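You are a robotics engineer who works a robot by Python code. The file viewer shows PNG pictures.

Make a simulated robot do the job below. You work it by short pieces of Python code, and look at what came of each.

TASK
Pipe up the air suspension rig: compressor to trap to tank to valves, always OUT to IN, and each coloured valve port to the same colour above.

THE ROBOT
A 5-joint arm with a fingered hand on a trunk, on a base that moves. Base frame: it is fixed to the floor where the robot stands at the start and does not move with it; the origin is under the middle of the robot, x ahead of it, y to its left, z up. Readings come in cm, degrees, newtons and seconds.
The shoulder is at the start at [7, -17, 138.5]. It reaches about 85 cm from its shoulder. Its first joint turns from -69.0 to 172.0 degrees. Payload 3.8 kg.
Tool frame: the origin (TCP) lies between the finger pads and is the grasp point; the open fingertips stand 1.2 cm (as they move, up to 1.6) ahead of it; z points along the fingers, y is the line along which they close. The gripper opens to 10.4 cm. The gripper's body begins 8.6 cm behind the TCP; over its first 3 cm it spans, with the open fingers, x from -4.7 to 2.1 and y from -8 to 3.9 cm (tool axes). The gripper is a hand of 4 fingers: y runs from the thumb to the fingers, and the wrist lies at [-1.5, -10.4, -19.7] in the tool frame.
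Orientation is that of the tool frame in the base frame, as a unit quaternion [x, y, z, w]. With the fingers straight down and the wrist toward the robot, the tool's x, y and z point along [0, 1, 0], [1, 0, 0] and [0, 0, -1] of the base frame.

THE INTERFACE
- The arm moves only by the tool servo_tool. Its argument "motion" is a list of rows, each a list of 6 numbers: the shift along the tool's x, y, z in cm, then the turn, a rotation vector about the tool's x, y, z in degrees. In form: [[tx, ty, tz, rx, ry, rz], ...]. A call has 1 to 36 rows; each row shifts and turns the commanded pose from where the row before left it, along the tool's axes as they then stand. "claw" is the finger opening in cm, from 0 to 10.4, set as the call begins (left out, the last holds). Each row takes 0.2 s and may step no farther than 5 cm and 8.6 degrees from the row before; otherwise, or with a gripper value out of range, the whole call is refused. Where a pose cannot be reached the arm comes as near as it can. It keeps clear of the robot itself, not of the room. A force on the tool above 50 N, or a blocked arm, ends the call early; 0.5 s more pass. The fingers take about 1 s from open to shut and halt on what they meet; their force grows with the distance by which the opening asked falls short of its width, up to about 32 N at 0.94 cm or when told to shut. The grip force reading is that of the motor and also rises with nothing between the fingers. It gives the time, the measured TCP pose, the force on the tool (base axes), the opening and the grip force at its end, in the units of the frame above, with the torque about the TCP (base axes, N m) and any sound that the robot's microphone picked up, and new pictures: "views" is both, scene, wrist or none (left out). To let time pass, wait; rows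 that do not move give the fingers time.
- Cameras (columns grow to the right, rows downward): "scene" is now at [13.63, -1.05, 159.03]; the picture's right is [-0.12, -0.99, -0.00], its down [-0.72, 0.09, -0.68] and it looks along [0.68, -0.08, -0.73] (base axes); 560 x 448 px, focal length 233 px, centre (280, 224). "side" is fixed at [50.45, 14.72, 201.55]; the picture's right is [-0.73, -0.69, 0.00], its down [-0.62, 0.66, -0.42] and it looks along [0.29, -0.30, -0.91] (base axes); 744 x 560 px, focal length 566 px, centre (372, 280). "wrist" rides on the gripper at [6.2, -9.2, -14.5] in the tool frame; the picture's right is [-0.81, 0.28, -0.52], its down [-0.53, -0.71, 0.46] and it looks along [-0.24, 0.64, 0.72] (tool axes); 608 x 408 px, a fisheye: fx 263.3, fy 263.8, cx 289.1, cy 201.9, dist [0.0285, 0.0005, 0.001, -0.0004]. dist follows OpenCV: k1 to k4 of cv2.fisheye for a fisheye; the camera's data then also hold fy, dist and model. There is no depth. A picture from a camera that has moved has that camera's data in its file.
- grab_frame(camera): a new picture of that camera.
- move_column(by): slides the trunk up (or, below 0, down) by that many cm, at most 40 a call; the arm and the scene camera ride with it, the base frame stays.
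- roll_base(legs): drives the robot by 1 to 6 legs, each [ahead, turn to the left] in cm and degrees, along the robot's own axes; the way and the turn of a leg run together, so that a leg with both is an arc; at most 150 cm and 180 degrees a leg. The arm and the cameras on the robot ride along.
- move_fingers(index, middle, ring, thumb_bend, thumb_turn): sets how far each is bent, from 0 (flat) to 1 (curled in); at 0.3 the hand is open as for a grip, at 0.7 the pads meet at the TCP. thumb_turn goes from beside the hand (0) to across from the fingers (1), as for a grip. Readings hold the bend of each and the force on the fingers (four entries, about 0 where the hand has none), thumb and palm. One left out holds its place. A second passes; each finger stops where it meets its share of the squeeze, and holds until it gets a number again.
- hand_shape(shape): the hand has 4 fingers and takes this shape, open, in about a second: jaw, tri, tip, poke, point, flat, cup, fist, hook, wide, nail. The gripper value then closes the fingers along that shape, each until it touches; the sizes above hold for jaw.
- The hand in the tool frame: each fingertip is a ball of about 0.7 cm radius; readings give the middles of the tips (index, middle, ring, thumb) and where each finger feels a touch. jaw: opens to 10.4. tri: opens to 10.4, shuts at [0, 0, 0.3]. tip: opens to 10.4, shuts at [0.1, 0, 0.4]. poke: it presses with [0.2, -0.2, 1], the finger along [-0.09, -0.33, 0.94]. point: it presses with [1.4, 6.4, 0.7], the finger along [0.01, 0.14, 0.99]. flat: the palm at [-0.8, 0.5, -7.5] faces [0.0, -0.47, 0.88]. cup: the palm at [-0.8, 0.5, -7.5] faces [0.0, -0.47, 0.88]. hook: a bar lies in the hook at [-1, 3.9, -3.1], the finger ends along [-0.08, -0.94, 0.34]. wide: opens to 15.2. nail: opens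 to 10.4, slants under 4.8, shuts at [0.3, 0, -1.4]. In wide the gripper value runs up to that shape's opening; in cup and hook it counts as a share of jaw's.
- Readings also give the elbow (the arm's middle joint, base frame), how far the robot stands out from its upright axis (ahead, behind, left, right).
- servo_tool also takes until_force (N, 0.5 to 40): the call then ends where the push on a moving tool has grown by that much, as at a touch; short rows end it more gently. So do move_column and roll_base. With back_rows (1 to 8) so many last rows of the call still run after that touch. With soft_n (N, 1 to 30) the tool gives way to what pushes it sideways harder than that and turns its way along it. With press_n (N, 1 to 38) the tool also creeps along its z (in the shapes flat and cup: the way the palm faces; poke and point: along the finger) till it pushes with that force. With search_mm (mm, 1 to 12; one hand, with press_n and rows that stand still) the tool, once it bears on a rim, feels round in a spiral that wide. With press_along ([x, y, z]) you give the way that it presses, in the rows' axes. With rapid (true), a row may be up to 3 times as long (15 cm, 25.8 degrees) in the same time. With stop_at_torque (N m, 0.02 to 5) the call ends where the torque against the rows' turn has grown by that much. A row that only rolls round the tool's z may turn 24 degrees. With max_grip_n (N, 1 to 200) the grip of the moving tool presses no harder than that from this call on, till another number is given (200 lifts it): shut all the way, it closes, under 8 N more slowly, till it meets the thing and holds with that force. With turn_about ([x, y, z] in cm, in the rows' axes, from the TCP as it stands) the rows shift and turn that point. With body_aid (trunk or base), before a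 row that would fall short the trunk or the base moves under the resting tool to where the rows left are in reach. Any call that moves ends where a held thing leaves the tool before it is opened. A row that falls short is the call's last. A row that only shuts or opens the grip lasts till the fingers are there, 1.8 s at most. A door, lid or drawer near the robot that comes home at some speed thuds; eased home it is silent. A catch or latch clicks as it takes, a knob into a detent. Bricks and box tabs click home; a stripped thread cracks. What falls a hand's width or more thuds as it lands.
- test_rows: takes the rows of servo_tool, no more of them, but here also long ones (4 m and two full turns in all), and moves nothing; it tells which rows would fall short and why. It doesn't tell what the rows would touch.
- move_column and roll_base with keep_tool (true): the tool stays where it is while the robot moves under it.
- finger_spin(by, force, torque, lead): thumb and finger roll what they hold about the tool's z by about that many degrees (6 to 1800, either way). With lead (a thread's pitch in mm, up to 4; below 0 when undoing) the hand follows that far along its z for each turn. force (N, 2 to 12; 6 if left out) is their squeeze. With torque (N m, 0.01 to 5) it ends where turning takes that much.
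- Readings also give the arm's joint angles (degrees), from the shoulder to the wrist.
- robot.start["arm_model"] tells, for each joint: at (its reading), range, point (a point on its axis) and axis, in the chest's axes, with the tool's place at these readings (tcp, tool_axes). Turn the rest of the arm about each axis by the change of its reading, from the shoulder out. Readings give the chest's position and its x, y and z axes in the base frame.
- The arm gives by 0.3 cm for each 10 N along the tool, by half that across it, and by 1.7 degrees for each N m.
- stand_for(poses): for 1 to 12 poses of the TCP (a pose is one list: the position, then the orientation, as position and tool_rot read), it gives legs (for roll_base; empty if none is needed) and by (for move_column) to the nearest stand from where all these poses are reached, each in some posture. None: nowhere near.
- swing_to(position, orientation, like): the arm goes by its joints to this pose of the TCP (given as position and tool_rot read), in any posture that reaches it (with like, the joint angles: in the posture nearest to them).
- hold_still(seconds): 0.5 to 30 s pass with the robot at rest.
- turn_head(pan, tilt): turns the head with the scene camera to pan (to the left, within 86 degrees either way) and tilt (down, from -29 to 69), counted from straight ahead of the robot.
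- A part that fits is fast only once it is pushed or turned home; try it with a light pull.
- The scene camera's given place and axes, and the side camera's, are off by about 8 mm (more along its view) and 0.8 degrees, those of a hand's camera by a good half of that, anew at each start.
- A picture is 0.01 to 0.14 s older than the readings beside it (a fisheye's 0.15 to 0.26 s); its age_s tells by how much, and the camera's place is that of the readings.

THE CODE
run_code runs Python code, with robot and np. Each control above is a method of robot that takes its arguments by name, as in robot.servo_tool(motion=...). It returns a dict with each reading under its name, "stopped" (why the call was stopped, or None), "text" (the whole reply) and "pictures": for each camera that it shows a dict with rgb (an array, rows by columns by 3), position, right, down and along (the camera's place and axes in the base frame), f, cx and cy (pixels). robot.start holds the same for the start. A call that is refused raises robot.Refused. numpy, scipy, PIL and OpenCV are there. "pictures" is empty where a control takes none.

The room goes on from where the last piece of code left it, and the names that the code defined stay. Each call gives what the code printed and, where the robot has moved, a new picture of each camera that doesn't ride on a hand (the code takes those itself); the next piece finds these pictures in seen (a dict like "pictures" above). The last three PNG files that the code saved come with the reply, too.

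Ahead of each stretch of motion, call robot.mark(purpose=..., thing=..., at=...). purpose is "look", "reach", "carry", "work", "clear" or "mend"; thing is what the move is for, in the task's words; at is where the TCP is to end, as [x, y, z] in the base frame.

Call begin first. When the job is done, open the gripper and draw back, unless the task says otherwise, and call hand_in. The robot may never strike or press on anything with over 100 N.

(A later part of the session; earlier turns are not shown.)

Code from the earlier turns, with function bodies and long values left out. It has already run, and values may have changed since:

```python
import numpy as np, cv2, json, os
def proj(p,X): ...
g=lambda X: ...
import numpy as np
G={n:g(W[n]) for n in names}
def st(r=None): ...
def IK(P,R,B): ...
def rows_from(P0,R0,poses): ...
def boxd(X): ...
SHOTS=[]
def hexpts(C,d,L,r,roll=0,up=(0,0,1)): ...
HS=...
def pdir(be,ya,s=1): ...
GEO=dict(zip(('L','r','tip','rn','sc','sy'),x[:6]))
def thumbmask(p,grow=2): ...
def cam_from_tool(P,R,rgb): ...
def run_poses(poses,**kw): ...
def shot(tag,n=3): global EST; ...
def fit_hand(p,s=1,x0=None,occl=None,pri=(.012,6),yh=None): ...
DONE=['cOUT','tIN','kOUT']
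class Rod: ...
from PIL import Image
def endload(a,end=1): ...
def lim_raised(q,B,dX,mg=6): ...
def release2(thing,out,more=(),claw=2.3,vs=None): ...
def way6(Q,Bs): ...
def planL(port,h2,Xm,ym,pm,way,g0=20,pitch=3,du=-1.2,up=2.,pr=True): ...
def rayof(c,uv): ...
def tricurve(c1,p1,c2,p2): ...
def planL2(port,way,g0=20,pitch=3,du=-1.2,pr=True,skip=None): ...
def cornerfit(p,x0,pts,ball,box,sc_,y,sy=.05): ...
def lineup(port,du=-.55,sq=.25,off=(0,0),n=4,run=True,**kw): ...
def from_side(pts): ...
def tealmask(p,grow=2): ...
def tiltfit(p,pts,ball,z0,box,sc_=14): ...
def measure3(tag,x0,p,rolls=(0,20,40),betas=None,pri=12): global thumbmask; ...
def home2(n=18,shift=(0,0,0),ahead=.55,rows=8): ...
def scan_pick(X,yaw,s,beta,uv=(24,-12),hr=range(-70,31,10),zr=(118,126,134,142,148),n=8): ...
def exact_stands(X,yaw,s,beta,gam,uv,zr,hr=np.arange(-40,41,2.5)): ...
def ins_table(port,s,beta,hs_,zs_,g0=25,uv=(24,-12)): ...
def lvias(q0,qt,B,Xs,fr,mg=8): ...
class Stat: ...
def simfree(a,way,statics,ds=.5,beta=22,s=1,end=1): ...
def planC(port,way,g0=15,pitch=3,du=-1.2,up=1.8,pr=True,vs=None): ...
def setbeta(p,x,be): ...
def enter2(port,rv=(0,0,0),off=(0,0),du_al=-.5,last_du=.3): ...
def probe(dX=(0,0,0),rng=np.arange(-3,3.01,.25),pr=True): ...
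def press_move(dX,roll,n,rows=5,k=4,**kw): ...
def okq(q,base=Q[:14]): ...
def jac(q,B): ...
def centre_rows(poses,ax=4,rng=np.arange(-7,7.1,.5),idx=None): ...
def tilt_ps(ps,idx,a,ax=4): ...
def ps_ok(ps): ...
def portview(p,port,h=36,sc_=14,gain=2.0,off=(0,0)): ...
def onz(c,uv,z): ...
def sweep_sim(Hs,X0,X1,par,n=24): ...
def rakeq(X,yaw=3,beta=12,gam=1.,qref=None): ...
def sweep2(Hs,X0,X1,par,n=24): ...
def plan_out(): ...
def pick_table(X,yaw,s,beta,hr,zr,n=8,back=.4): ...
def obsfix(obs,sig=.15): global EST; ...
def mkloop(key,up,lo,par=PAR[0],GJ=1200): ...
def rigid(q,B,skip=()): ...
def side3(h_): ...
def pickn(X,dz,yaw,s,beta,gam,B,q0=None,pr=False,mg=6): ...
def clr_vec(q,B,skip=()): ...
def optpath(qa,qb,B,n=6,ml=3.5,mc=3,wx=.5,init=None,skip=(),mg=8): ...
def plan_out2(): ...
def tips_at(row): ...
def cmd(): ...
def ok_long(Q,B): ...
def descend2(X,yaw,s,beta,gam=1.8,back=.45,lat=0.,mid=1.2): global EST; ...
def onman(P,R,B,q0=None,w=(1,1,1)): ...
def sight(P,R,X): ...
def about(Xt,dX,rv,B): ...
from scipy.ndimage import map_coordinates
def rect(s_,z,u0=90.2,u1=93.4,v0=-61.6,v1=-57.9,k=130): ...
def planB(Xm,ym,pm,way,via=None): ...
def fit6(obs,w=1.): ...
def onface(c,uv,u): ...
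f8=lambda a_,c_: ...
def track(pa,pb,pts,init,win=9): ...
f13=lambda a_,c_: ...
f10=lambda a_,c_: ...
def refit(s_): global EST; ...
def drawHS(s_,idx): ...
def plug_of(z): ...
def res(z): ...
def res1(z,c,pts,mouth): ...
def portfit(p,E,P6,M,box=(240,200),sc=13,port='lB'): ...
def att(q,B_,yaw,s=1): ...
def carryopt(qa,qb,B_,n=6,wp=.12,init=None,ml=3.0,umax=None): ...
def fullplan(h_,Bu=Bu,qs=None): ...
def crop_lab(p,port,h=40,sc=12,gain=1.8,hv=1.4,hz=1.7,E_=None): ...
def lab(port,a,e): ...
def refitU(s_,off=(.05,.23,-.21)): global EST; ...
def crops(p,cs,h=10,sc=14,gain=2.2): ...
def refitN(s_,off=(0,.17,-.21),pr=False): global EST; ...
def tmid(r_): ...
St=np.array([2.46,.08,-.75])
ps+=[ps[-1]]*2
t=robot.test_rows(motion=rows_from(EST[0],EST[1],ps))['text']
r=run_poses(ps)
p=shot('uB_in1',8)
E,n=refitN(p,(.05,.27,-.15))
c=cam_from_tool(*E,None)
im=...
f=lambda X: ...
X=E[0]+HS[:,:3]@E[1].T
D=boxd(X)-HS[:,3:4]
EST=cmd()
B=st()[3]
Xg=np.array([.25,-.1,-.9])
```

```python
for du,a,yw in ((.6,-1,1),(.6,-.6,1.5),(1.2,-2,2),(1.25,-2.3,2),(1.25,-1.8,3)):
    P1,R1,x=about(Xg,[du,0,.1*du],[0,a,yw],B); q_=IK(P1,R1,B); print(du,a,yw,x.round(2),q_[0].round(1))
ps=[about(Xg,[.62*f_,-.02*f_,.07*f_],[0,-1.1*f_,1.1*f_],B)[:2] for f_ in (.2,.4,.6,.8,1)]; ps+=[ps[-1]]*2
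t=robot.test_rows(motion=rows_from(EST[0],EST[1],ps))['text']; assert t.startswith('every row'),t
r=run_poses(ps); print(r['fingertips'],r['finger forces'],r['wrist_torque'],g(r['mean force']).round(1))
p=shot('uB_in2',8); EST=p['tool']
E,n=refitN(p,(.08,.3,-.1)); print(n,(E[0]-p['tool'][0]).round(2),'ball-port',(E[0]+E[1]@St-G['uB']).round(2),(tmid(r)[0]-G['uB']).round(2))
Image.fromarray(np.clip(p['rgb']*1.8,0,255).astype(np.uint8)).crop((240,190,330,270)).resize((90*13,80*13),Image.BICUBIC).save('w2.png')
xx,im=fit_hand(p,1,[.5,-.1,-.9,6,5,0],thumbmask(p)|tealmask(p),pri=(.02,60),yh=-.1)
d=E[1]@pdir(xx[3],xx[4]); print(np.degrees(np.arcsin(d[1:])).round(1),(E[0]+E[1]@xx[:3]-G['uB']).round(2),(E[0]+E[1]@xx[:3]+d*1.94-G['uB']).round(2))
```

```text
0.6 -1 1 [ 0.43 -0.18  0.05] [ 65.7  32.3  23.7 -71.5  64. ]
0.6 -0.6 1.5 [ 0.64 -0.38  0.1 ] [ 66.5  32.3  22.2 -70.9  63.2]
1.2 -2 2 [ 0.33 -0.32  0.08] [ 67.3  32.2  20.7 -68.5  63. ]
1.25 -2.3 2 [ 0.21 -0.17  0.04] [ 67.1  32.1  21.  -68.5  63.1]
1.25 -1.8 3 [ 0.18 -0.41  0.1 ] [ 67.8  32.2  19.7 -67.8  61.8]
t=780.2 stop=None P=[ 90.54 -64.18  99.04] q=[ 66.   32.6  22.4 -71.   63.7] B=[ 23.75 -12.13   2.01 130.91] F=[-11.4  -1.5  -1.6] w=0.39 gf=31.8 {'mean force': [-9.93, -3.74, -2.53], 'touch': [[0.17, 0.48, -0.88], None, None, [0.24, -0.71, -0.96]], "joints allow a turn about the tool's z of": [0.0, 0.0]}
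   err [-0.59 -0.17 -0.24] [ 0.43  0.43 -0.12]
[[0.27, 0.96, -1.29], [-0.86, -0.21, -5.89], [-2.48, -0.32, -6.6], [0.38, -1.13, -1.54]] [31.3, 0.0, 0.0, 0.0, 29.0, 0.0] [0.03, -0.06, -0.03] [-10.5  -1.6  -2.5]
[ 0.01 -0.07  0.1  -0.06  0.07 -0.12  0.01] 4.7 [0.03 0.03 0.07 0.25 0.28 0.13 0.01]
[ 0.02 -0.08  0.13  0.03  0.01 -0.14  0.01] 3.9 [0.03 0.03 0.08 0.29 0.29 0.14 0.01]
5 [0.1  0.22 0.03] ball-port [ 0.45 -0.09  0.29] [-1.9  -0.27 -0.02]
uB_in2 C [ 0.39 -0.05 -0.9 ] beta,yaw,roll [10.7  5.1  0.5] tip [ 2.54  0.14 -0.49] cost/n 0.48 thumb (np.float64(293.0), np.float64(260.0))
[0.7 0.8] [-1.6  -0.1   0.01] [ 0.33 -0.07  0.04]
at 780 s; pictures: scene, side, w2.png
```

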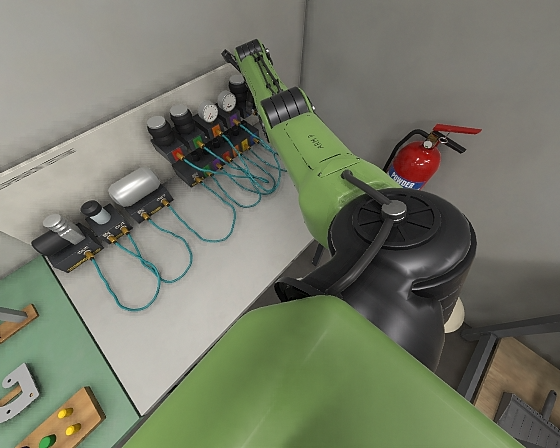

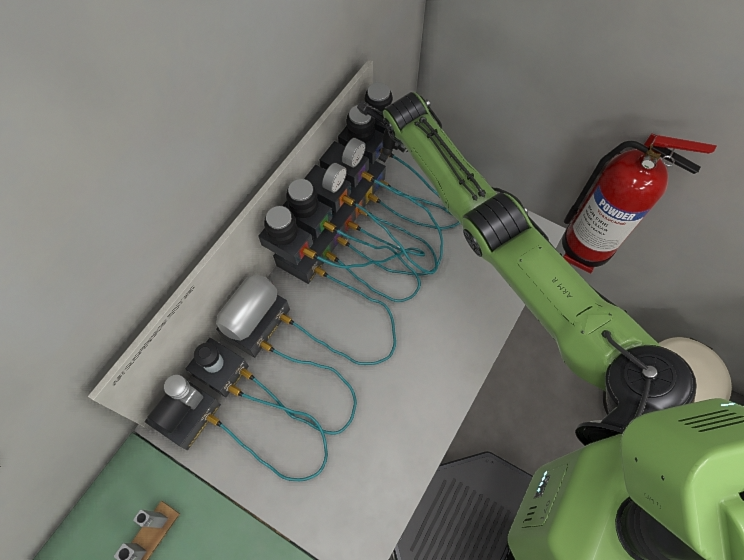

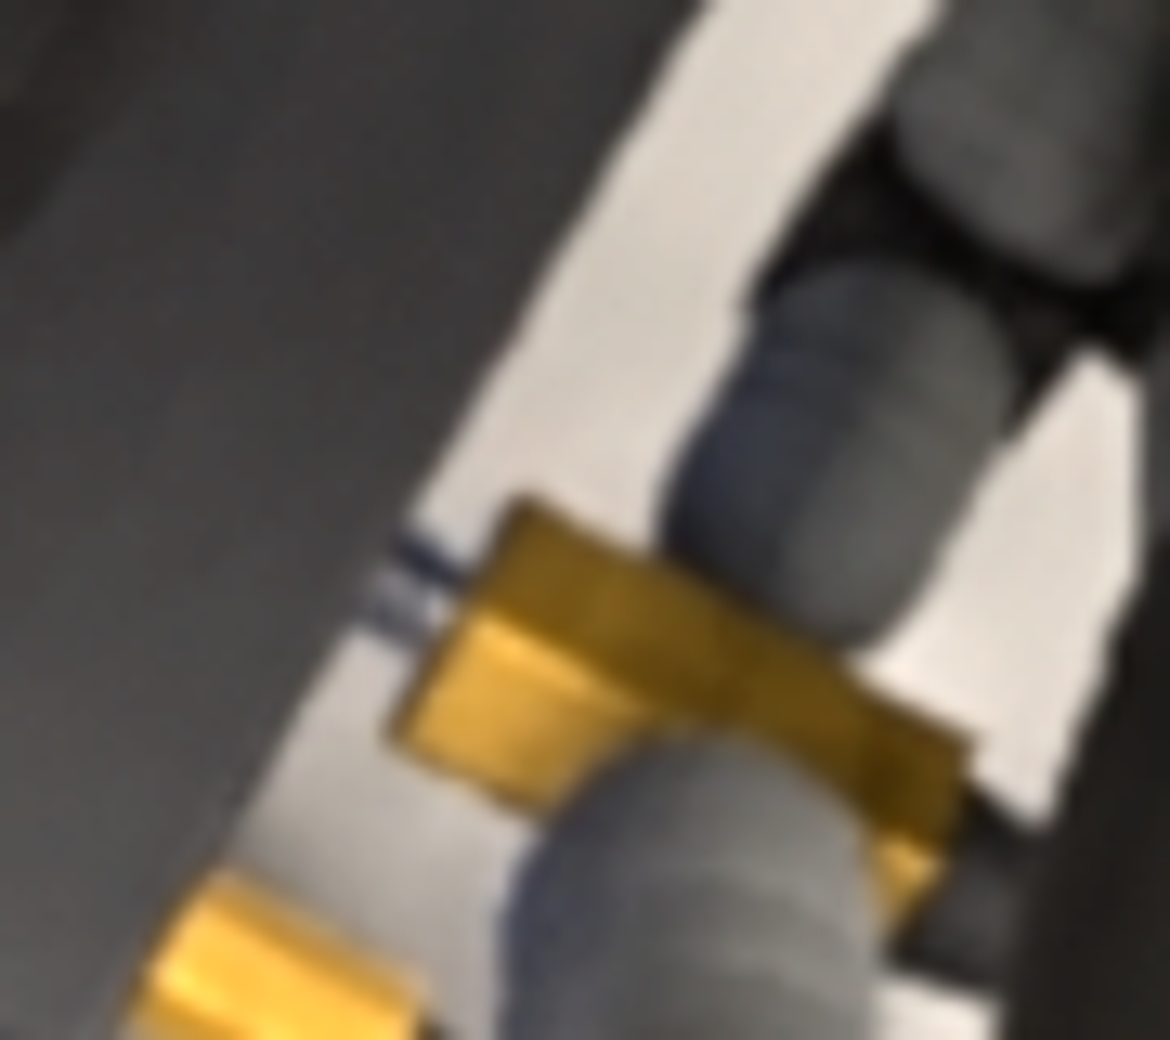

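```python
X=E[0]+HS[:,:3]@E[1].T; D=boxd(X)-HS[:,3:4]; print([(i,int(D[i].argmin()),round(float(D[i].min()),2)) for i in range(len(HS)) if D[i].min()<2])
EST=cmd(); B=st()[3]
ps=[about(Xg,[.62*f_,.03*f_,.0*f_],[0,-1.5*f_,.2*f_],B)[:2] for f_ in (.2,.4,.6,.8,1)]; ps+=[ps[-1]]*2
print(IK(*ps[-1],B)[0].round(1))
t=robot.test_rows(motion=rows_from(EST[0],EST[1],ps))['text']; assert t.startswith('every row'),t
r=run_poses(ps); print(r['fingertips'],r['finger forces'],r['wrist_torque'],g(r['mean force']).round(1))
p=shot('uB_in3',10); EST=p['tool']
E,n=refitN(p,(.08,.3,-.1)); print(n,(E[0]-p['tool'][0]).round(2),(tmid(r)[0]-G['uB']).round(2),cam_from_tool(*E,None)['position'])
Image.fromarray(np.clip(p['rgb']*1.8,0,255).astype(np.uint8)).crop((240,190,330,270)).resize((90*13,80*13),Image.BICUBIC).save('w2.png')
Image.fromarray(np.clip(p['rgb']*1.3,0,255).astype(np.uint8)).resize((1216,816),Image.BICUBIC).save('w.png')
xx,im=fit_hand(p,1,[.4,-.1,-.9,10,5,0],thumbmask(p)|tealmask(p),pri=(.02,60),yh=-.1)
d=E[1]@pdir(xx[3],xx[4]); print(np.degrees(np.arcsin(d[1:])).round(1),(E[0]+E[1]@xx[:3]-G['uB']).round(2))
```

```text
[(1, 11, 0.23), (2, 11, 0.44), (4, 11, 1.78), (5, 11, 1.9), (9, 11, 1.17)]
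   cmd-EST [0.57 0.18 0.24] [-0.43 -0.41  0.11]
[ 67.7  32.   19.6 -67.3  63.9]
t=781.7 stop=None P=[ 91.03 -64.27  99.09] q=[ 67.5  32.4  19.  -67.6  63.7] B=[ 23.6  -12.     2.   130.93] F=[-17.    1.5  -1. ] w=0.35 gf=32.5 {'mean force': [-17.3, -2.85, -1.36], 'touch': [[0.29, 0.47, -0.8], None, None, [0.07, -0.74, -0.9]], "joints allow a turn about the tool's z of": [0.0, 0.0], 'heard': 'snap'}
   err [-0.73 -0.31 -0.19] [ 0.36  0.75 -0.5 ]
[[0.27, 0.96, -1.29], [-0.86, -0.21, -5.89], [-2.48, -0.32, -6.6], [0.2, -1.19, -1.38]] [30.2, 0.0, 0.0, 0.0, 30.8, 0.0] [0.01, -0.07, -0.08] [-17.5   0.7  -1.4]
[ 0.02  0.02  0.02 -0.01  0.08  0.05  0.01] 4.8 [0.03 0.03 0.07 0.25 0.28 0.13 0.01]
[0.03 0.02 0.05 0.06 0.02 0.05 0.01] 3.9 [0.03 0.03 0.08 0.29 0.29 0.14 0.01]
5 [ 0.11  0.32 -0.05] [-1.45 -0.33 -0.04] [ 92.88 -59.64 115.19]
uB_in3 C [ 0.3  -0.04 -0.85] beta,yaw,roll [12.   4.6  0.9] tip [ 2.43  0.14 -0.4 ] cost/n 0.26 thumb (np.float64(294.0), np.float64(261.0))
[1.6 1.3] [-1.21 -0.1  -0.08]
at 782 s; pictures: scene, side, w2.png, w.png
```

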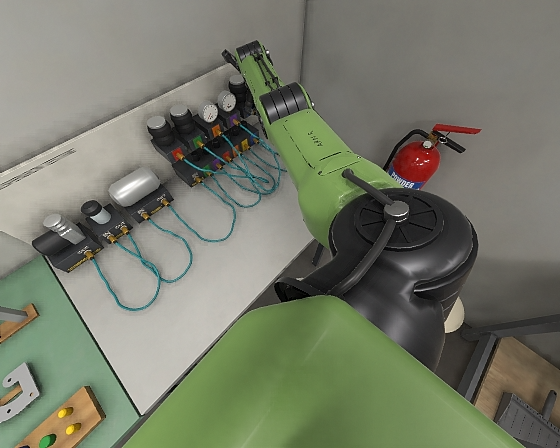

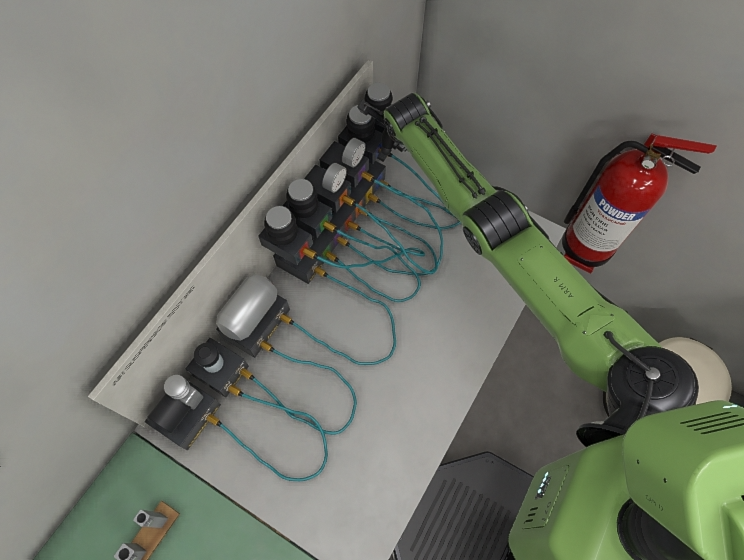

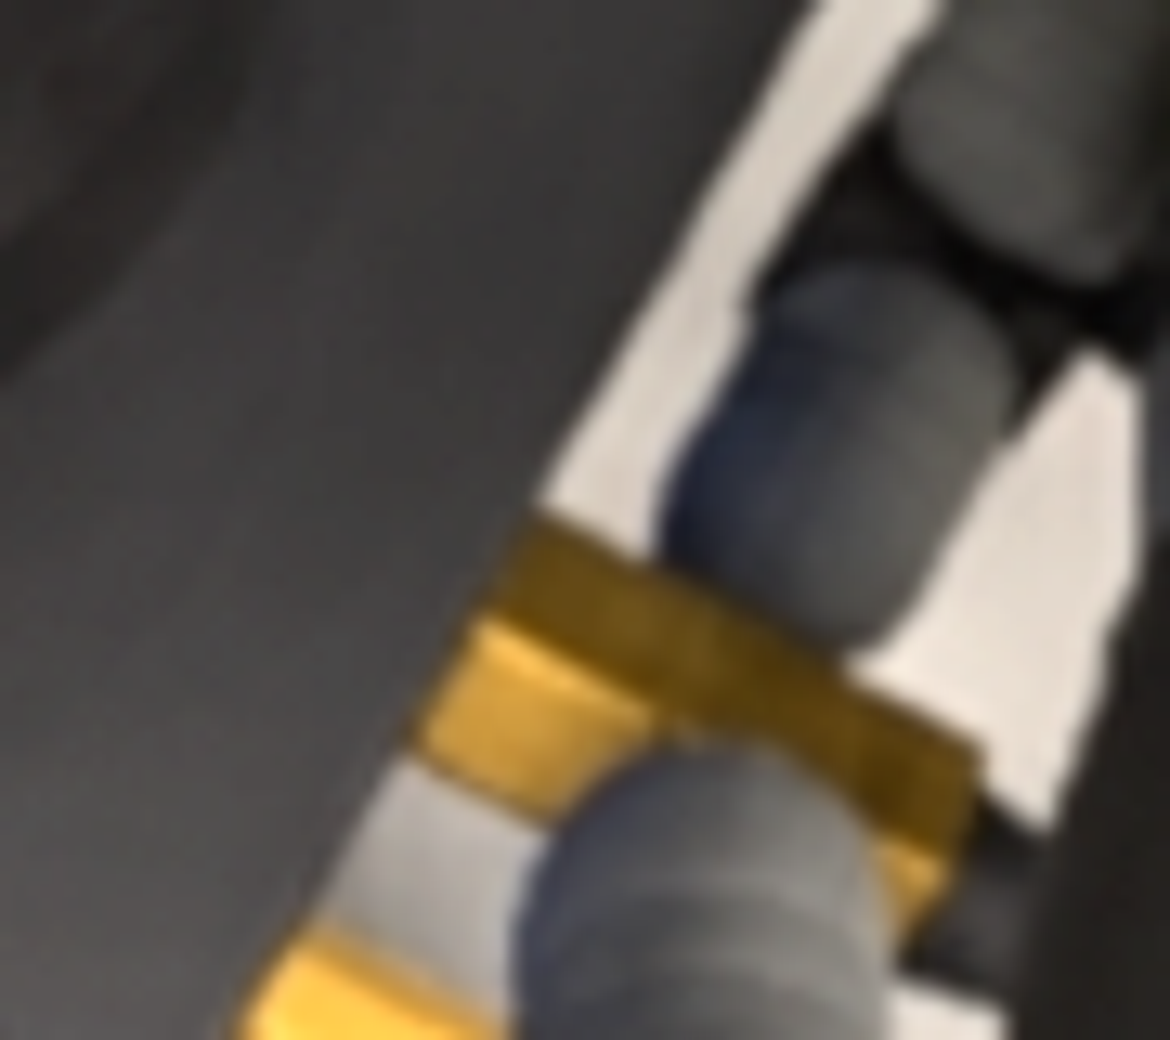

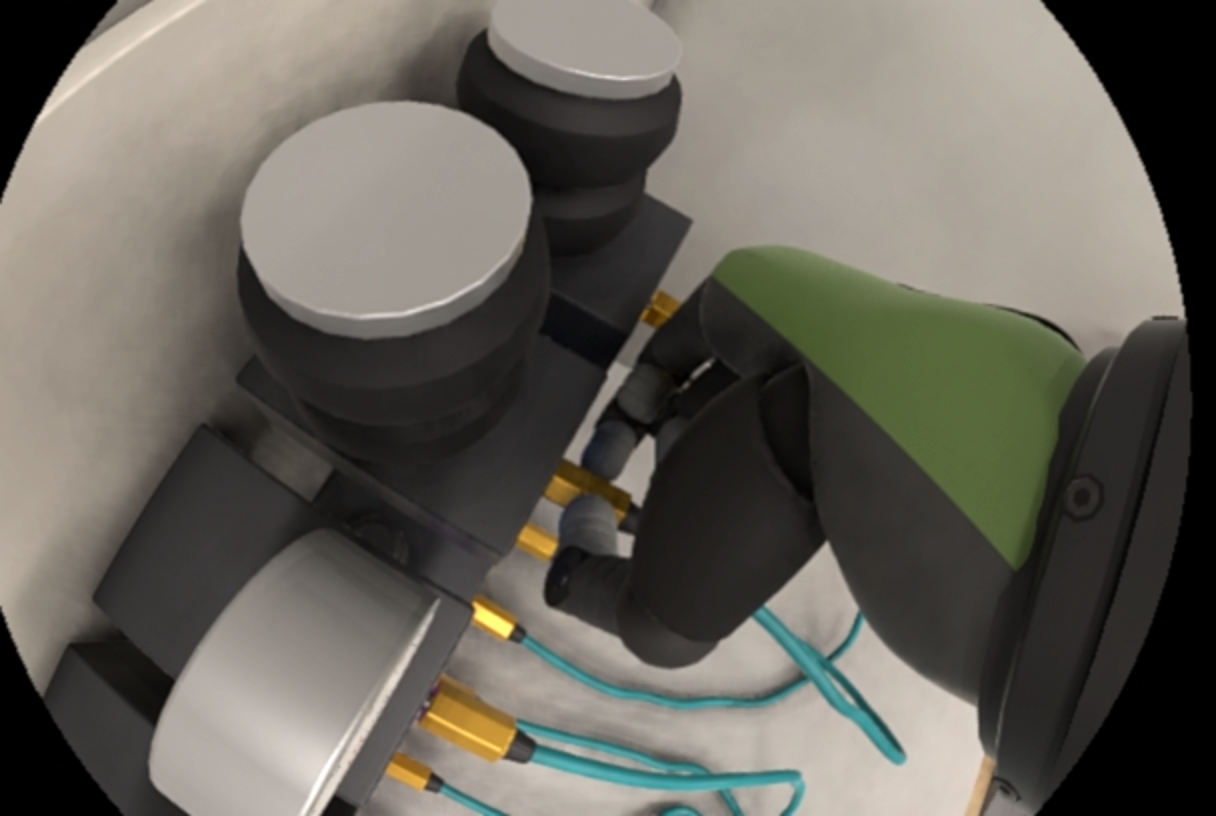

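```python
EST=cmd(); B=st()[3]
ps=[about(Xg,[-.92*f_,-.27*f_,-.15*f_],[0,.8*f_,0],B)[:2] for f_ in (.3,.6,.85,1)]; ps+=[ps[-1]]*2
t=robot.test_rows(motion=rows_from(EST[0],EST[1],ps))['text']; assert t.startswith('every row'),t
r=run_poses(ps); print(r['fingertips'],r['finger forces'],r['wrist_torque'],g(r['mean force']).round(1))
p=shot('uB_pull',10); EST=p['tool']
E,n=refitN(p,(.08,.3,-.1)); print(n,(E[0]-p['tool'][0]).round(2),(tmid(r)[0]-G['uB']).round(2),cam_from_tool(*E,None)['position'])
Image.fromarray(np.clip(p['rgb']*1.8,0,255).astype(np.uint8)).crop((240,190,330,270)).resize((90*13,80*13),Image.BICUBIC).save('w2.png')
Image.fromarray(np.clip(p['rgb']*1.8,0,255).astype(np.uint8)).crop((185,315,280,390)).resize((95*12,75*12),Image.BICUBIC).save('w.png')
xx,im=fit_hand(p,1,[.4,-.1,-.9,10,5,0],thumbmask(p)|tealmask(p),pri=(.02,60),yh=-.1)
d=E[1]@pdir(xx[3],xx[4]); print(np.degrees(np.arcsin(d[1:])).round(1),(E[0]+E[1]@xx[:3]-G['uB']).round(2))
```

```text
cmd-EST [0.7  0.32 0.17] [-0.35 -0.77  0.48]
Traceback (most recent call last):
  File "code607", line 3, in <module>
    t=robot.test_rows(motion=rows_from(EST[0],EST[1],ps))['text']; assert t.startswith('every row'),t
                                                                          ~~~~~~~~~~~~^^^^^^^^^^^^^
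AssertionError: would fall short: row 1 (row 1: the arm is stretched; short by 0.4 cm and 0.0 degrees; the last pose is in reach with the trunk moved by -10.0 cm; with body_aid the robot looks for a place from which the rows are in reach)
fingertips at the last pose, as now bent (base frame): [[102.4, -45.5, 100.2], [100.3, -46.1, 104.5], [98.5, -46.6, 104.8], [101.6, -43.6, 100.8]]
at 782 s; pictures: scene, side
```

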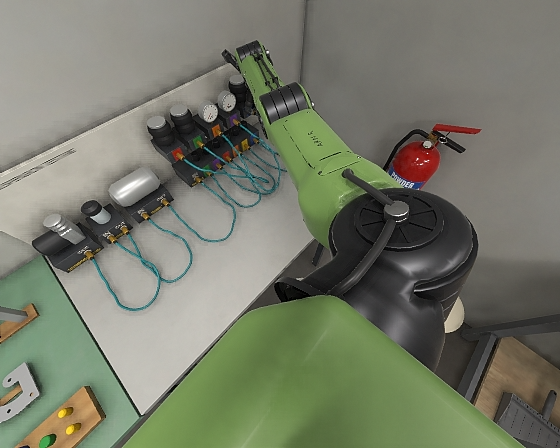

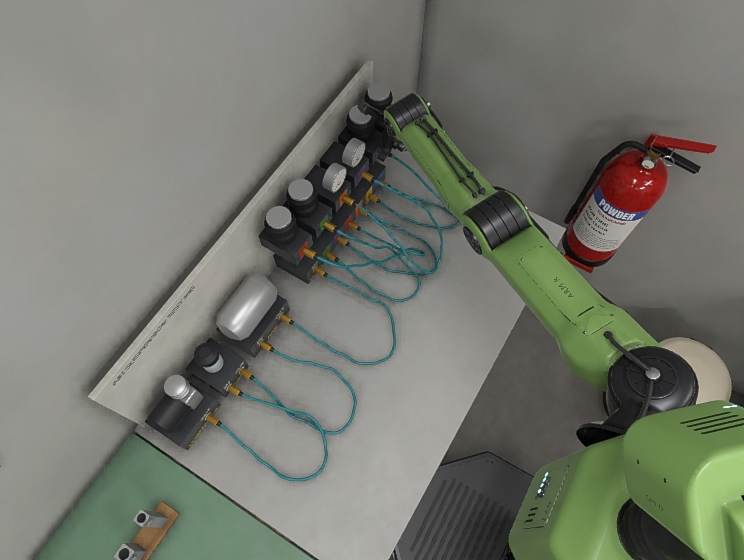

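```python
EST=cmd()
for Bt in (np.array([24.1,-12.08,2.03,130.9]),np.array([23.9,-12.1,2.02,130.9]),np.array([23.75,-12.13,2.01,130.91])):
    o_=[about(Xg,[-.92*f_,-.27*f_,-.15*f_],[0,.5*f_,0],Bt) for f_ in (0,.3,.6,.85,1)]
    print(Bt,[a[2].round(2).tolist() for a in o_],IK(*o_[-1][:2],Bt)[0].round(1),robot.test_rows(motion=rows_from(EST[0],EST[1],[a[:2] for a in o_[1:]]))['text'][:70])
```

```text
cmd-EST [0. 0. 0.] [0. 0. 0.]
[ 24.1  -12.08   2.03 130.9 ] [[-1.84, 0.38, -0.15], [-2.55, 0.42, -0.18], [-3.16, 0.46, -0.21], [-3.62, 0.48, -0.23], [-3.88, 0.49, -0.25]] [ 58.5  32.6  35.7 -74.8  66. ] every row is in reach
fingertips at the last pose, as now bent (base f
[ 23.9  -12.1    2.02 130.9 ] [[-0.82, 0.3, -0.09], [-1.76, 0.38, -0.14], [-2.49, 0.42, -0.18], [-3.01, 0.45, -0.2], [-3.3, 0.47, -0.22]] [ 59.8  32.5  33.5 -73.9  65.6] every row is in reach
fingertips at the last pose, as now bent (base f
[ 23.75 -12.13   2.01 130.91] [[-0.07, 0.09, -0.02], [-1.03, 0.32, -0.11], [-1.92, 0.39, -0.15], [-2.51, 0.43, -0.18], [-2.83, 0.44, -0.2]] [ 60.8  32.4  31.7 -73.2  65.4] every row is in reach
fingertips at the last pose, as now bent (base f
at 782 s; pictures: scene, side
```

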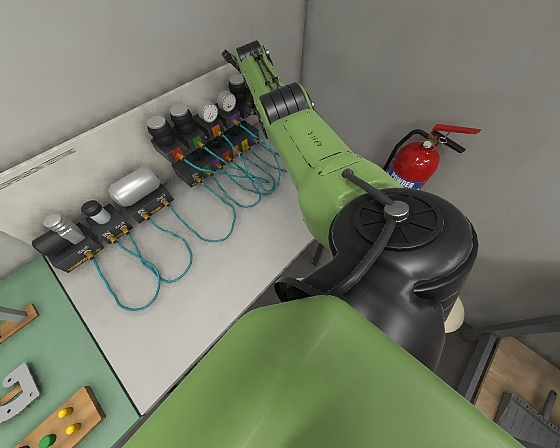

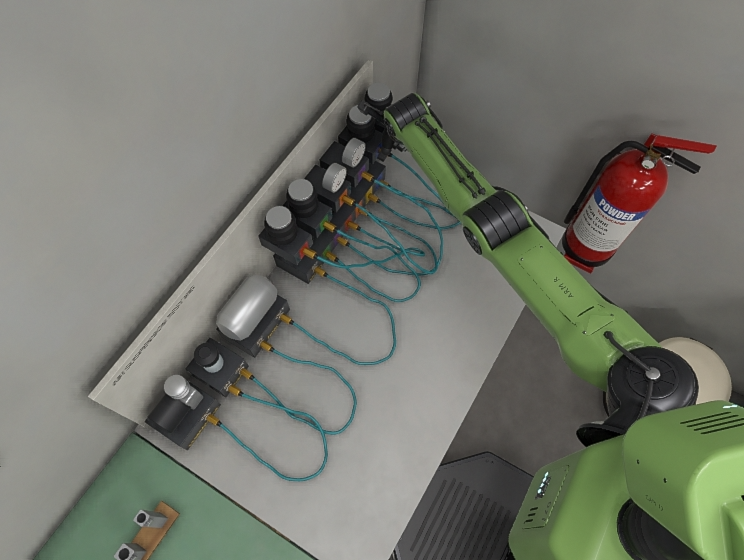

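```python
Bt=np.array([23.75,-12.13,2.01,130.91])
ps=[about(Xg,[-1.02*f_,-.27*f_,-.15*f_],[0,.5*f_,0],Bt)[:2] for f_ in (.3,.6,.85,1)]; ps+=[ps[-1]]*2
t=robot.test_rows(motion=rows_from(EST[0],EST[1],ps))['text']; assert t.startswith('every row'),t
r=run_poses(ps); print(r['fingertips'],r['finger forces'],r['wrist_torque'],g(r['mean force']).round(1))
p=shot('uB_pull',10); EST=p['tool']
E,n=refitN(p,(.08,.3,-.1)); print(n,(E[0]-p['tool'][0]).round(2),(tmid(r)[0]-G['uB']).round(2),cam_from_tool(*E,None)['position'])
Image.fromarray(np.clip(p['rgb']*1.8,0,255).astype(np.uint8)).crop((240,190,330,270)).resize((90*13,80*13),Image.BICUBIC).save('w2.png')
Image.fromarray(np.clip(p['rgb']*1.8,0,255).astype(np.uint8)).crop((185,315,280,390)).resize((95*12,75*12),Image.BICUBIC).save('w.png')
xx,im=fit_hand(p,1,[.4,-.1,-.9,10,5,0],thumbmask(p)|tealmask(p),pri=(.02,60),yh=-.1)
d=E[1]@pdir(xx[3],xx[4]); print(np.degrees(np.arcsin(d[1:])).round(1),(E[0]+E[1]@xx[:3]-G['uB']).round(2))
```

```text
t=783.0 stop=None P=[ 90.92 -64.24  99.04] q=[ 59.7  32.6  33.5 -74.1  65.8] B=[ 24.32 -12.07   2.09 130.88] F=[ 4.2 -1.2 -0.1] w=0.32 gf=32.4 {'mean force': [3.33, -1.06, -0.23], 'touch': [[0.49, 0.64, -0.81], None, None, [0.07, -0.7, -0.9]], "joints allow a turn about the tool's z of": [0.0, 0.0]}
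   err [ 0.23  0.03 -0.06] [-0.09  0.2  -0.11]
[[0.5, 1.02, -1.4], [-0.86, -0.21, -5.89], [-2.48, -0.32, -6.6], [0.38, -1.2, -1.55]] [31.9, 0.1, 0.0, 0.1, 29.8, 0.0] [-0.02, 0.04, -0.08] [ 3.  -1.7 -0.2]
[ 0.03 -0.06  0.02  0.05  0.04  0.05  0.01] 4.0 [0.03 0.03 0.07 0.24 0.28 0.13 0.01]
[ 0.04 -0.05  0.02  0.04  0.02  0.06  0.01] 3.2 [0.03 0.03 0.07 0.24 0.28 0.14 0.01]
6 [ 0.12  0.25 -0.08] [-1.44 -0.34 -0.08] [ 92.88 -58.66 114.8 ]
uB_pull C [ 0.39 -0.07 -0.91] beta,yaw,roll [11.7  5.1  3.3] tip [ 2.53  0.13 -0.46] cost/n 0.27 thumb (np.float64(293.0), np.float64(260.0))
[1.3 0.9] [-1.23 -0.06 -0.07]
at 783 s; pictures: scene, side, w2.png, w.png
```

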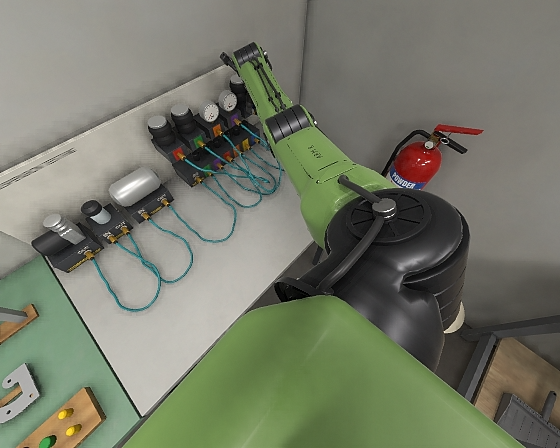

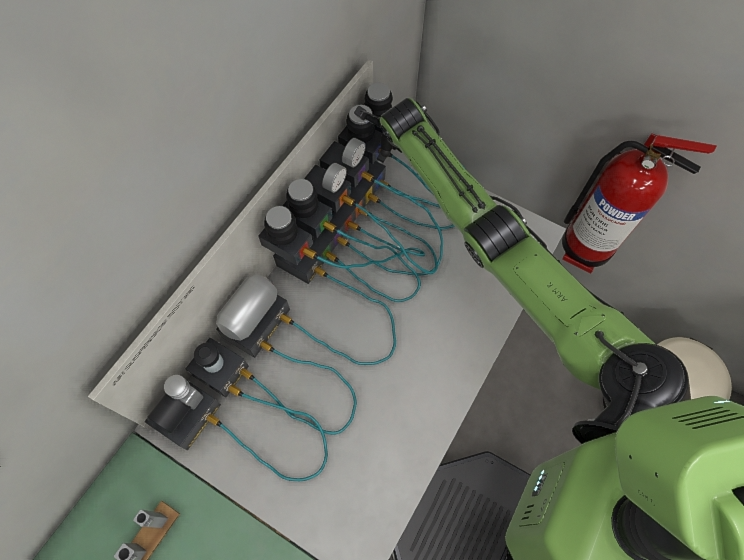

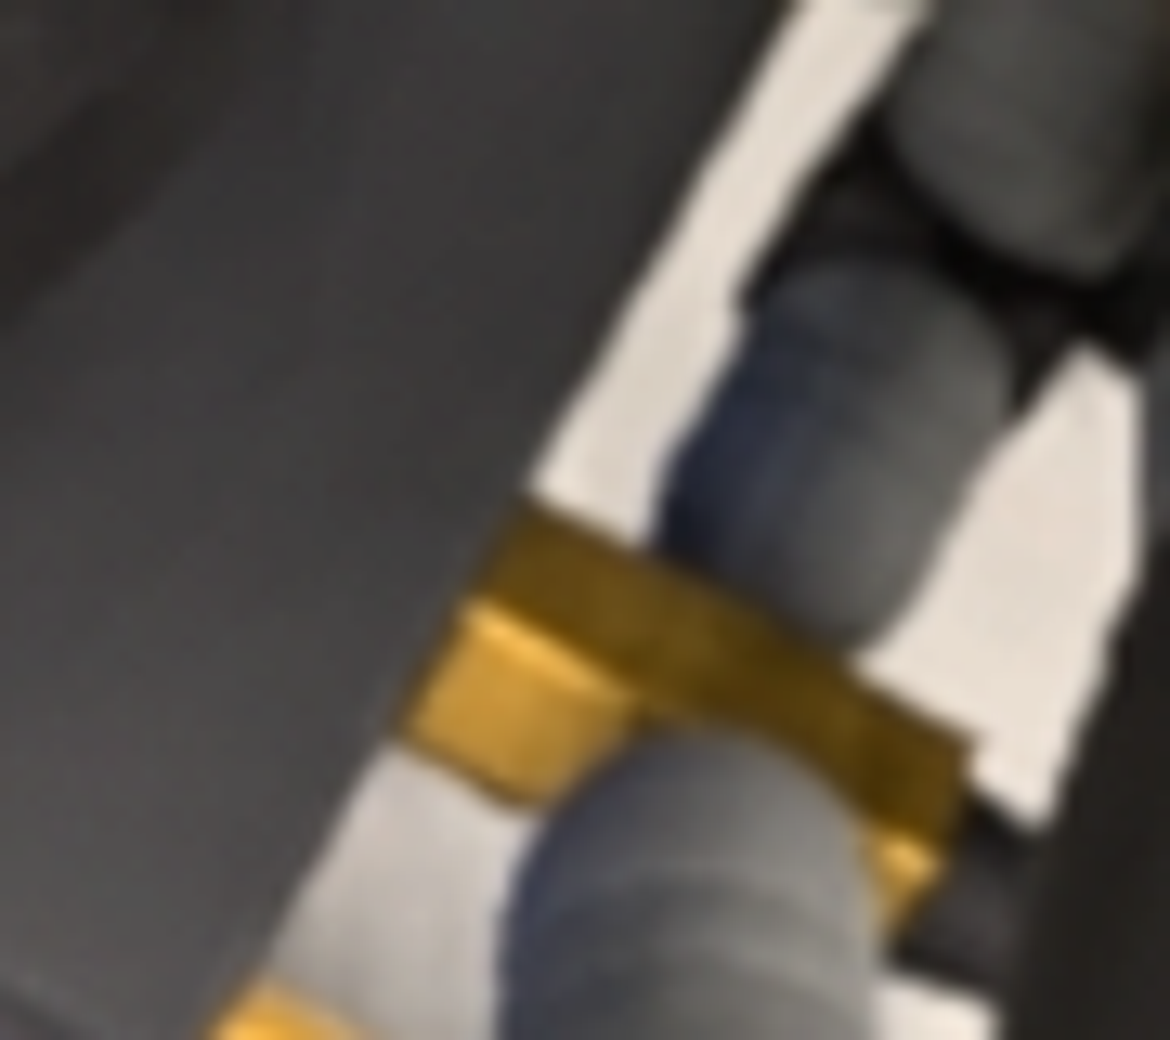

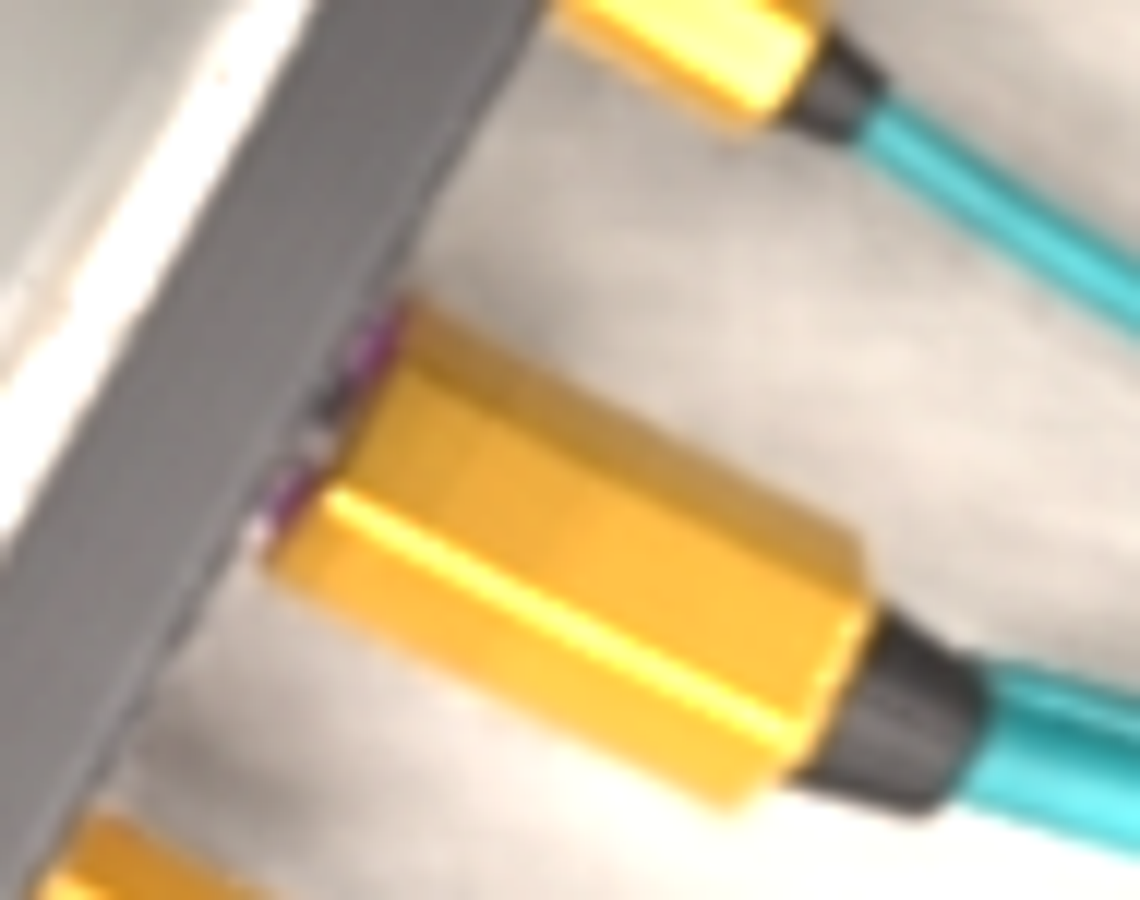

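```python
DONE.append('uB')
print(len(SHOTS)); 
for i,s_ in enumerate(SHOTS):
    if 'tool' in s_: print(i,s_['tag'],s_['tool'][0].round(1),end=' | ')
```

```text
t3 [ 81.1 -10.7  86.1] | 18 preC [88.7  2.1 87. ] | 19 insC [90.   1.9 87. ] | 20 insC2 [90.   2.  86.9] | 21 insC3 [90.   2.  86.9] | 22 regrip [83.6 -1.3 84.8] | 23 press34 [83.6 -0.7 84.7] | 24 shut32 [83.4 -0.5 84.5] | 25 lift32 [83.2 -0.5 86.7] | 26 regrip2 [83.5 -0.5 84.8] | 27 shutfull [83.4 -0.7 84.5] | 28 liftfull [83.2 -0.7 86.9] | 29 preC2 [88.6  2.2 86.4] | 30 insC4 [89.7  2.  86.4] | 31 insC5 [90.   2.  86.5] | 32 insC6 [90.4  1.9 86.6] | 33 insC7 [90.7  1.8 86.6] | 34 pullC [90.7  2.  86.6] | 35 afterC [86.8 -0.2 90.5] | 36 preR1 [ 79.5 -44.8  89.7] | 37 R1down [ 79.9 -44.3  85. ] | 38 R1grip [ 79.7 -44.4  85.1] | 39 R1lift [ 79.7 -44.6  87.2] | 40 R1lift2 [ 79.7 -44.6  87.2] | 41 R1up [ 79.8 -44.7  94.6] | 42 R1pre [89.1 -5.4 87.1] | 43 R1pre2 [89.1 -5.4 87.1] | 44 R1pre3 [89.1 -5.4 87.1] | 45 R1pre4 [90.  -5.9 86.4] | 46 R1in [90.1 -6.1 86.5] | 47 R1in2 [90.1 -6.1 86.5] | 48 R1in3 [90.7 -5.9 86.5] | 49 R1in4 [90.9 -5.4 86.8] | 50 R1in5 [91.1 -5.4 86.9] | 51 R1in6 [91.1 -5.5 87.1] | 52 R1in7 [91.4 -5.4 87.1] | 53 R1pull [91.1 -5.4 87.1] | 54 after1 [86.8 -4.2 91.8] | 55 preL2 [ 68.6 -11.9  90. ] | 56 L2down [ 70.  -11.   84.8] | 57 L2down2 [ 71.2 -10.6  84.5] | 58 L2grip [ 71.1 -10.6  84.7] | 59 L2lift [ 71.5 -11.8  86.9] | 60 L2pre [ 88.5 -23.8  86.6] | 61 L2in [ 89.8 -24.1  86.7] | 62 L2home [ 90.6 -24.   86.7] | 63 L2home2 [ 90.8 -24.   86.7] | 64 L3down [ 72.  -19.1  84.4] | 65 L3lift [ 72.5 -19.   87. ] | 66 L3pre [88.9 -9.3 86.7] | 67 L3pre2 [88.9 -9.4 86.7] | 68 L3pre3 [88.9 -9.4 86.7] | 69 gaps [88.9 -9.4 86.7] | 70 L3in [90.1 -9.4 86.5] | 71 L3home [90.8 -9.3 86.4] | 72 preR3 [ 70.6 -54.7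  88.2] | 73 R3push [ 78.6 -52.3  85.5] | 74 R3down [ 74.4 -53.   85.4] | 75 R3push2 [ 74.1 -52.6  85.7] | 76 R3push3 [ 70.6 -53.3  85.9] | 77 R3down2 [ 74.6 -52.3  85. ] | 78 R3lift [ 75.2 -51.5  88. ] | 79 R3pre [ 89.4 -16.8  86.9] | 80 R3pre2 [ 89.4 -16.8  86.9] | 81 R3pre3 [ 90.  -17.   86.5] | 82 R3pre4 [ 90.  -17.   86.5] | 83 R3pre5 [ 90.2 -17.3  86.4] | 84 R3in [ 90.6 -17.3  86.4] | 85 R3in2 [ 90.8 -17.   86.4] | 86 R3in3 [ 90.8 -16.7  86.8] | 87 R3home [ 91.5 -16.7  86.7] | 88 R2down [ 80.1 -66.7  84.9] | 89 R2lift [ 80.5 -65.9  87.6] | 90 R2pre [ 87.2 -40.1  89.1] | 91 R2pre [ 87.2 -40.1  89.1] | 92 R2pre2 [ 89.3 -37.2  87. ] | 93 R2pre2 [ 89.3 -37.2  87. ] | 94 R2pre3 [ 89.3 -37.2  87. ] | 95 R2pre4 [ 89.3 -37.2  87. ] | 96 R2in [ 90.5 -37.3  87. ] | 97 R2home [ 91.5 -37.1  86.8] | 98 vIN ease [ 91.4 -37.1  86.8] | 99 after vIN [ 87.3 -35.5  92. ] | 100 preL7 [ 87.6   9.9 108.2] | 101 preL7 [ 57.6 -10.6  88.7] | 102 L7down [ 57.6 -10.5  84.5] | 103 L7lift [ 71.9 -14.3  96.4] | 104 L7turn [ 68.7 -29.9  96.6] | 105 L7pre [ 88.7 -41.1  86.1] | 106 L7in [ 90.1 -41.3  86.1] | 107 L7sw [ 90.2 -41.   86.2] | 108 in [ 90.4 -41.3  86.6] | 109 after lG [ 85.9 -41.3  91.6] | 110 preR7 [ 55.8 -69.3  89. ] | 111 R7down [ 58.7 -68.9  84.9] | 112 R7pre [ 89.7 -42.5  99.2] | 113 in [ 90.3 -42.6  99.4] | 114 in [ 90.6 -42.5  99.2] | 115 after uG [ 86.6 -39.  103.8] | 116 preR8 [ 55.1 -72.6  88.6] | 117 R8down [ 55.2 -72.6  85. ] | 118 uP pre [ 89.1 -57.2  99.3] | 119 in [ 90.9 -57.5  99.6] | 120 in [ 91.  -57.5  99.6] | 121 after uP [ 87.  -53.8 104. ] | 122 preL8 [ 55.8 -21.8  87.4] | 123 L8down [ 56.7 -24.1  84.5] | 124 L8grip [ 56.6 -23.8  84.4] | 125 L8lift [ 64.6 -19.9  92.6] | 126 L8turn [ 53.  -41.7  92.5] | 127 lP pre [ 89.  -45.4  86.1] | 128 lP in [ 90.1 -45.5  86.1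] | 129 lP home [ 90.7 -45.6  86. ] | 130 lPx [ 90.7 -45.6  86. ] | 131 lPy [ 91.2 -45.6  86.2] | 132 R6 hover [ 61.4 -54.6  89.1] | 133 R6 landed [ 60.7 -54.5  84.9] | 134 R6 held [ 60.8 -54.4  85. ] | 135 uR pre [ 89.4 -35.4  99.3] | 136 uR in [ 90.9 -35.4  99. ] | 137 uR in [ 90.9 -35.4  99. ] | 138 uR in [ 90.9 -35.4  99. ] | 139 uR in [ 91.  -35.2  99.1] | 140 uR in [ 91.1 -35.1  99.4] | 141 L6 hover [61.4  0.5 88.2] | 142 L6 landed [61.4  0.1 84.3] | 143 L6 held [61.5  0.2 84.4] | 144 L6 carried [ 64.8 -31.   93.7] | 145 lR pre [ 88.9 -50.3  86.2] | 146 lR pre [ 88.9 -50.3  86.2] | 147 lR pre2 [ 89.7 -51.1  85.4] | 148 lR pre3 [ 89.3 -50.4  86.4] | 149 mend look [ 72.9 -62.7 100.7] | 150 mend hover [ 85.5 -49.5  86.6] | 151 mend landed [ 85.9 -49.3  84.5] | 152 mend hover2 [ 85.6 -49.1  86. ] | 153 mend landed2 [ 84.7 -48.5  84.6] | 154 L6 reheld [ 84.6 -48.5  84.6] | 155 lR pre [ 89.2 -50.8  86.3] | 156 lR in [ 90.4 -50.5  86.2] | 157 lR in [ 90.5 -50.6  86.2] | 158 lR in [ 90.9 -50.7  86.3] | 159 lR in [ 90.9 -50.6  86.4] | 160 R5 hover [ 66.4 -69.6  87.7] | 161 R5 landed [ 66.1 -69.6  84.4] | 162 R5 held [ 66.2 -69.5  84.4] | 163 lO pre [ 88.9 -54.9  85.8] | 164 lO in [ 90.5 -55.1  86. ] | 165 lO in [ 90.5 -55.3  86. ] | 166 lO in [ 90.5 -55.3  86.1] | 167 lO in [ 90.6 -55.2  86.6] | 168 lO in [ 91.1 -55.2  86.6] | 169 L5 pre [ 63.9 -18.4  88. ] | 170 L5 landed [ 61.2 -18.5  84.5] | 171 L5 shut [ 61.3 -18.7  84.3] | 172 uO mid [ 65.5 -32.8  90. ] | 173 uO front [ 89.4 -49.5  98.8] | 174 uO in [ 90.5 -50.2  98.5] | 175 uO in2 [ 90.7 -50.1  98.5] | 176 uO in3 [ 90.7 -49.9  98.5] | 177 uO in4 [ 90.8 -49.9  98.6] | 178 uO in5 [ 90.8 -49.6  98.8] | 179 uO home [ 91.5 -49.8  98.6] | 180 uO pulled [ 91.3 -49.7  98.6] | 181 rake pre [ 67.7 -41.   86.6] | 182 raked [ 61.7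 -41.3  84.6] | 183 R4 pre [ 63.5 -51.4  88.4] | 184 R4 landed [ 63.2 -52.1  85. ] | 185 R4 shut [ 63.3 -52.   85.1] | 186 uY front [ 89.9 -72.7  99.8] | 187 uY in [ 91.1 -72.5  99.7] | 188 uY in2 [ 91.3 -72.5  99.7] | 189 uY in3 [ 91.5 -72.4  99.8] | 190 uY home [ 92.1 -72.4  99.8] | 191 uY pulled [ 91.8 -72.4  99.8] | 192 L4 pre [ 61.7 -35.5  87.3] | 193 L4 landed [ 62.  -35.5  84.5] | 194 L4 shut [ 62.  -35.5  84.4] | 195 L4 shut [ 61.9 -35.4  84.3] | 196 lY mid [ 60.1 -48.4  89.9] | 197 lY front [ 89.  -59.3  86.1] | 198 lY lined [ 89.6 -59.6  86.2] | 199 lY entered [ 90.4 -59.4  85.7] | 200 lY pressed [ 90.5 -59.4  85.8] | 201 lY home? [ 90.9 -59.7  85.6] | 202 lY eased [ 90.9 -59.6  85.8] | 203 lY lifted [ 90.8 -59.4  86.2] | 204 lY 12N [ 91.  -59.4  86.1] | 205 lY 18N [ 91.5 -59.4  86.2] | 206 lY pulled [ 91.3 -59.4  86.2] | 207 lY pulled [ 90.9 -59.4  86.2] | 208 lY reseated [ 91.2 -59.5  86.2] | 209 lY 18N again [ 91.7 -59.7  86.2] | 210 lY regrip [ 91.  -59.5  86.5] | 211 lY 16N third [ 91.3 -59.7  86.3] | 212 lY push4 [ 91.6 -59.4  86.3] | 213 lY unloaded [ 91.4 -59.3  86.4] | 214 lY opened [ 91.1 -59.7  86.3] | 215 lY regripped [ 91.1 -59.4  86.4] | 216 lY drawn [ 90.6 -59.5  86.3] | 217 lY clear [ 89.7 -59.5  86.2] | 218 lY mouth2 [ 90.6 -59.4  86. ] | 219 lY home2 [ 91.4 -59.4  86.2] | 220 lY pull2 [ 91.2 -59.4  86.2] | 221 after lY [ 80.7 -64.6  93. ] | 222 R9 hover [ 51.9 -59.1  87.4] | 223 R9 landed [ 51.8 -59.3  84.4] | 224 R9 shut [ 51.9 -59.4  84.4] | 225 lB mid [ 79.7 -65.5  89.9] | 226 lB front [ 89.2 -64.3  86. ] | 227 lB mouth [ 90.4 -64.5  86.2] | 228 lB 5N [ 90.5 -64.4  86.1] | 229 lB soft [ 90.5 -64.4  86.2] | 230 lB 11N [ 90.9 -64.3  86.2] | 231 lB level [ 90.6 -64.4  86.3] | 232 lB push2 [ 90.8 -64.5  86.3] | 233 lB slack [ 90.8 -64.6  86.4]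 | 234 lB push3 [ 91.2 -64.6  86.4] | 235 lB_stall [ 91.2 -64.6  86.4] | 236 lB_unl [ 91.1 -64.6  86.4] | 237 lB_open [ 91.1 -64.6  86.4] | 238 lB_reg [ 90.7 -64.4  86.1] | 239 lB_reg2 [ 90.8 -64.4  86. ] | 240 lB_lev [ 90.9 -64.4  86. ] | 241 lB_lev2 [ 91.1 -64.2  85.9] | 242 lB_lev3 [ 91.1 -64.1  86. ] | 243 lB_push [ 91.5 -64.1  86.1] | 244 lB_pull [ 91.4 -64.   86.1] | 245 lB_pull2 [ 91.3 -64.1  86. ] | 246 lB_after [ 76.1 -65.1  95.5] | 247 L9_hover [ 57.1 -28.7  87.2] | 248 L9_down [ 56.3 -29.   84.4] | 249 L9_shut [ 56.4 -29.   84.6] | 250 L9_up [ 56.3 -28.9  87.5] | 251 L9_turn [ 51.1 -36.6  87.5] | 252 uB_front [ 88.6 -64.   98.8] | 253 uB_front2 [ 88.6 -64.   98.8] | 254 uB_near [ 89.4 -64.   99. ] | 255 uB_near2 [ 89.4 -64.   99. ] | 256 uB_touch [ 89.8 -64.2  99.1] | 257 uB_touch2 [ 90.  -64.2  98.8] | 258 uB_in1 [ 90.1 -64.1  98.9] | 259 uB_in2 [ 90.5 -64.2  99. ] | 260 uB_in3 [ 91.  -64.3  99.1] | 261 uB_pull [ 90.9 -64.2  99. ] |
at 783 s; pictures: none, as the robot has not moved
```

```python
after={'cOUT':34,'tIN':53,'kOUT':64,'tOUT':72,'kIN':88,'vIN':98,'lG':109,'uG':115,'uP':121,'lP':132,'uR':141,'lR':160,'lO':169,'uO':180,'uY':191,'lY':220,'lB':245,'uB':261}
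def views(nm,lo=None,hi=999,n=4):
    out=[]
    for i in range(after[nm] if lo is None else lo,min(hi,len(SHOTS))):
        s_=SHOTS[i]
        if 'tool' not in s_: continue
        c=cam_from_tool(*s_['tool'],None); v=c['position']-G[nm]; D=np.linalg.norm(v); uv=proj(c,G[nm])
        if (G[nm]-c['position'])@c['along']<0 or not(25<uv[0]<330 and 12<uv[1]<396) or np.hypot(uv[0]-289,uv[1]-202)>275: continue
        gr=-v[0]/D
        if gr<-.04: continue
        out.append((D/263+abs(gr)*.5,i,round(D),round(gr,2)))
    out.sort(); res=[]
    for o in out:
        if all(np.linalg.norm(SHOTS[o[1]]['tool'][0]-SHOTS[k[1]]['tool'][0])>.9 for k in res): res.append(o)
    return res[:n]
def jointview(nm,i,k=85,gain=1.7):
    s_=SHOTS[i]; c=cam_from_tool(*s_['tool'],None); uu=np.arange(G[nm][0]+.8,G[nm][0]-3.1,-1/k); vv=np.arange(G[nm][1]-1.4,G[nm][1]+1.4,1/k); A,Bv=np.meshgrid(uu,vv)
    uv=proj(c,np.stack([A,Bv,np.full_like(A,G[nm][2])],-1).reshape(-1,3)).reshape(A.shape+(2,))
    im=np.stack([map_coordinates(s_['rgb'][...,ch].astype(float),[uv[...,1]-.5,uv[...,0]-.5],order=3) for ch in range(3)],-1); im=np.ascontiguousarray(np.clip(im*gain,0,255).astype(np.uint8))
    v=c['position']-G[nm]; cv2.putText(im,f'{nm} #{i} D{np.linalg.norm(v):.0f} du{-v[0]:.1f}',(3,14),0,.45,(255,0,0),1); return im[:236,:330]
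def sheet(nms,fn):
    rows_=[]
    for nm in nms:
        vs_=views(nm); ims=[jointview(nm,o[1]) for o in vs_]; ims+=[np.zeros((236,330,3),np.uint8)]*(4-len(ims)); rows_.append(np.hstack(ims))
    Image.fromarray(np.vstack(rows_)).save(fn)
sheet(['uR','uG','uO','uP','uY'],'a.png'); sheet(['vIN','lG','lP','lR','lO'],'b.png'); sheet(['cOUT','tIN','tOUT','kIN','kOUT'],'c.png')
```

```text
at 783 s; pictures: a.png, b.png, c.png
```

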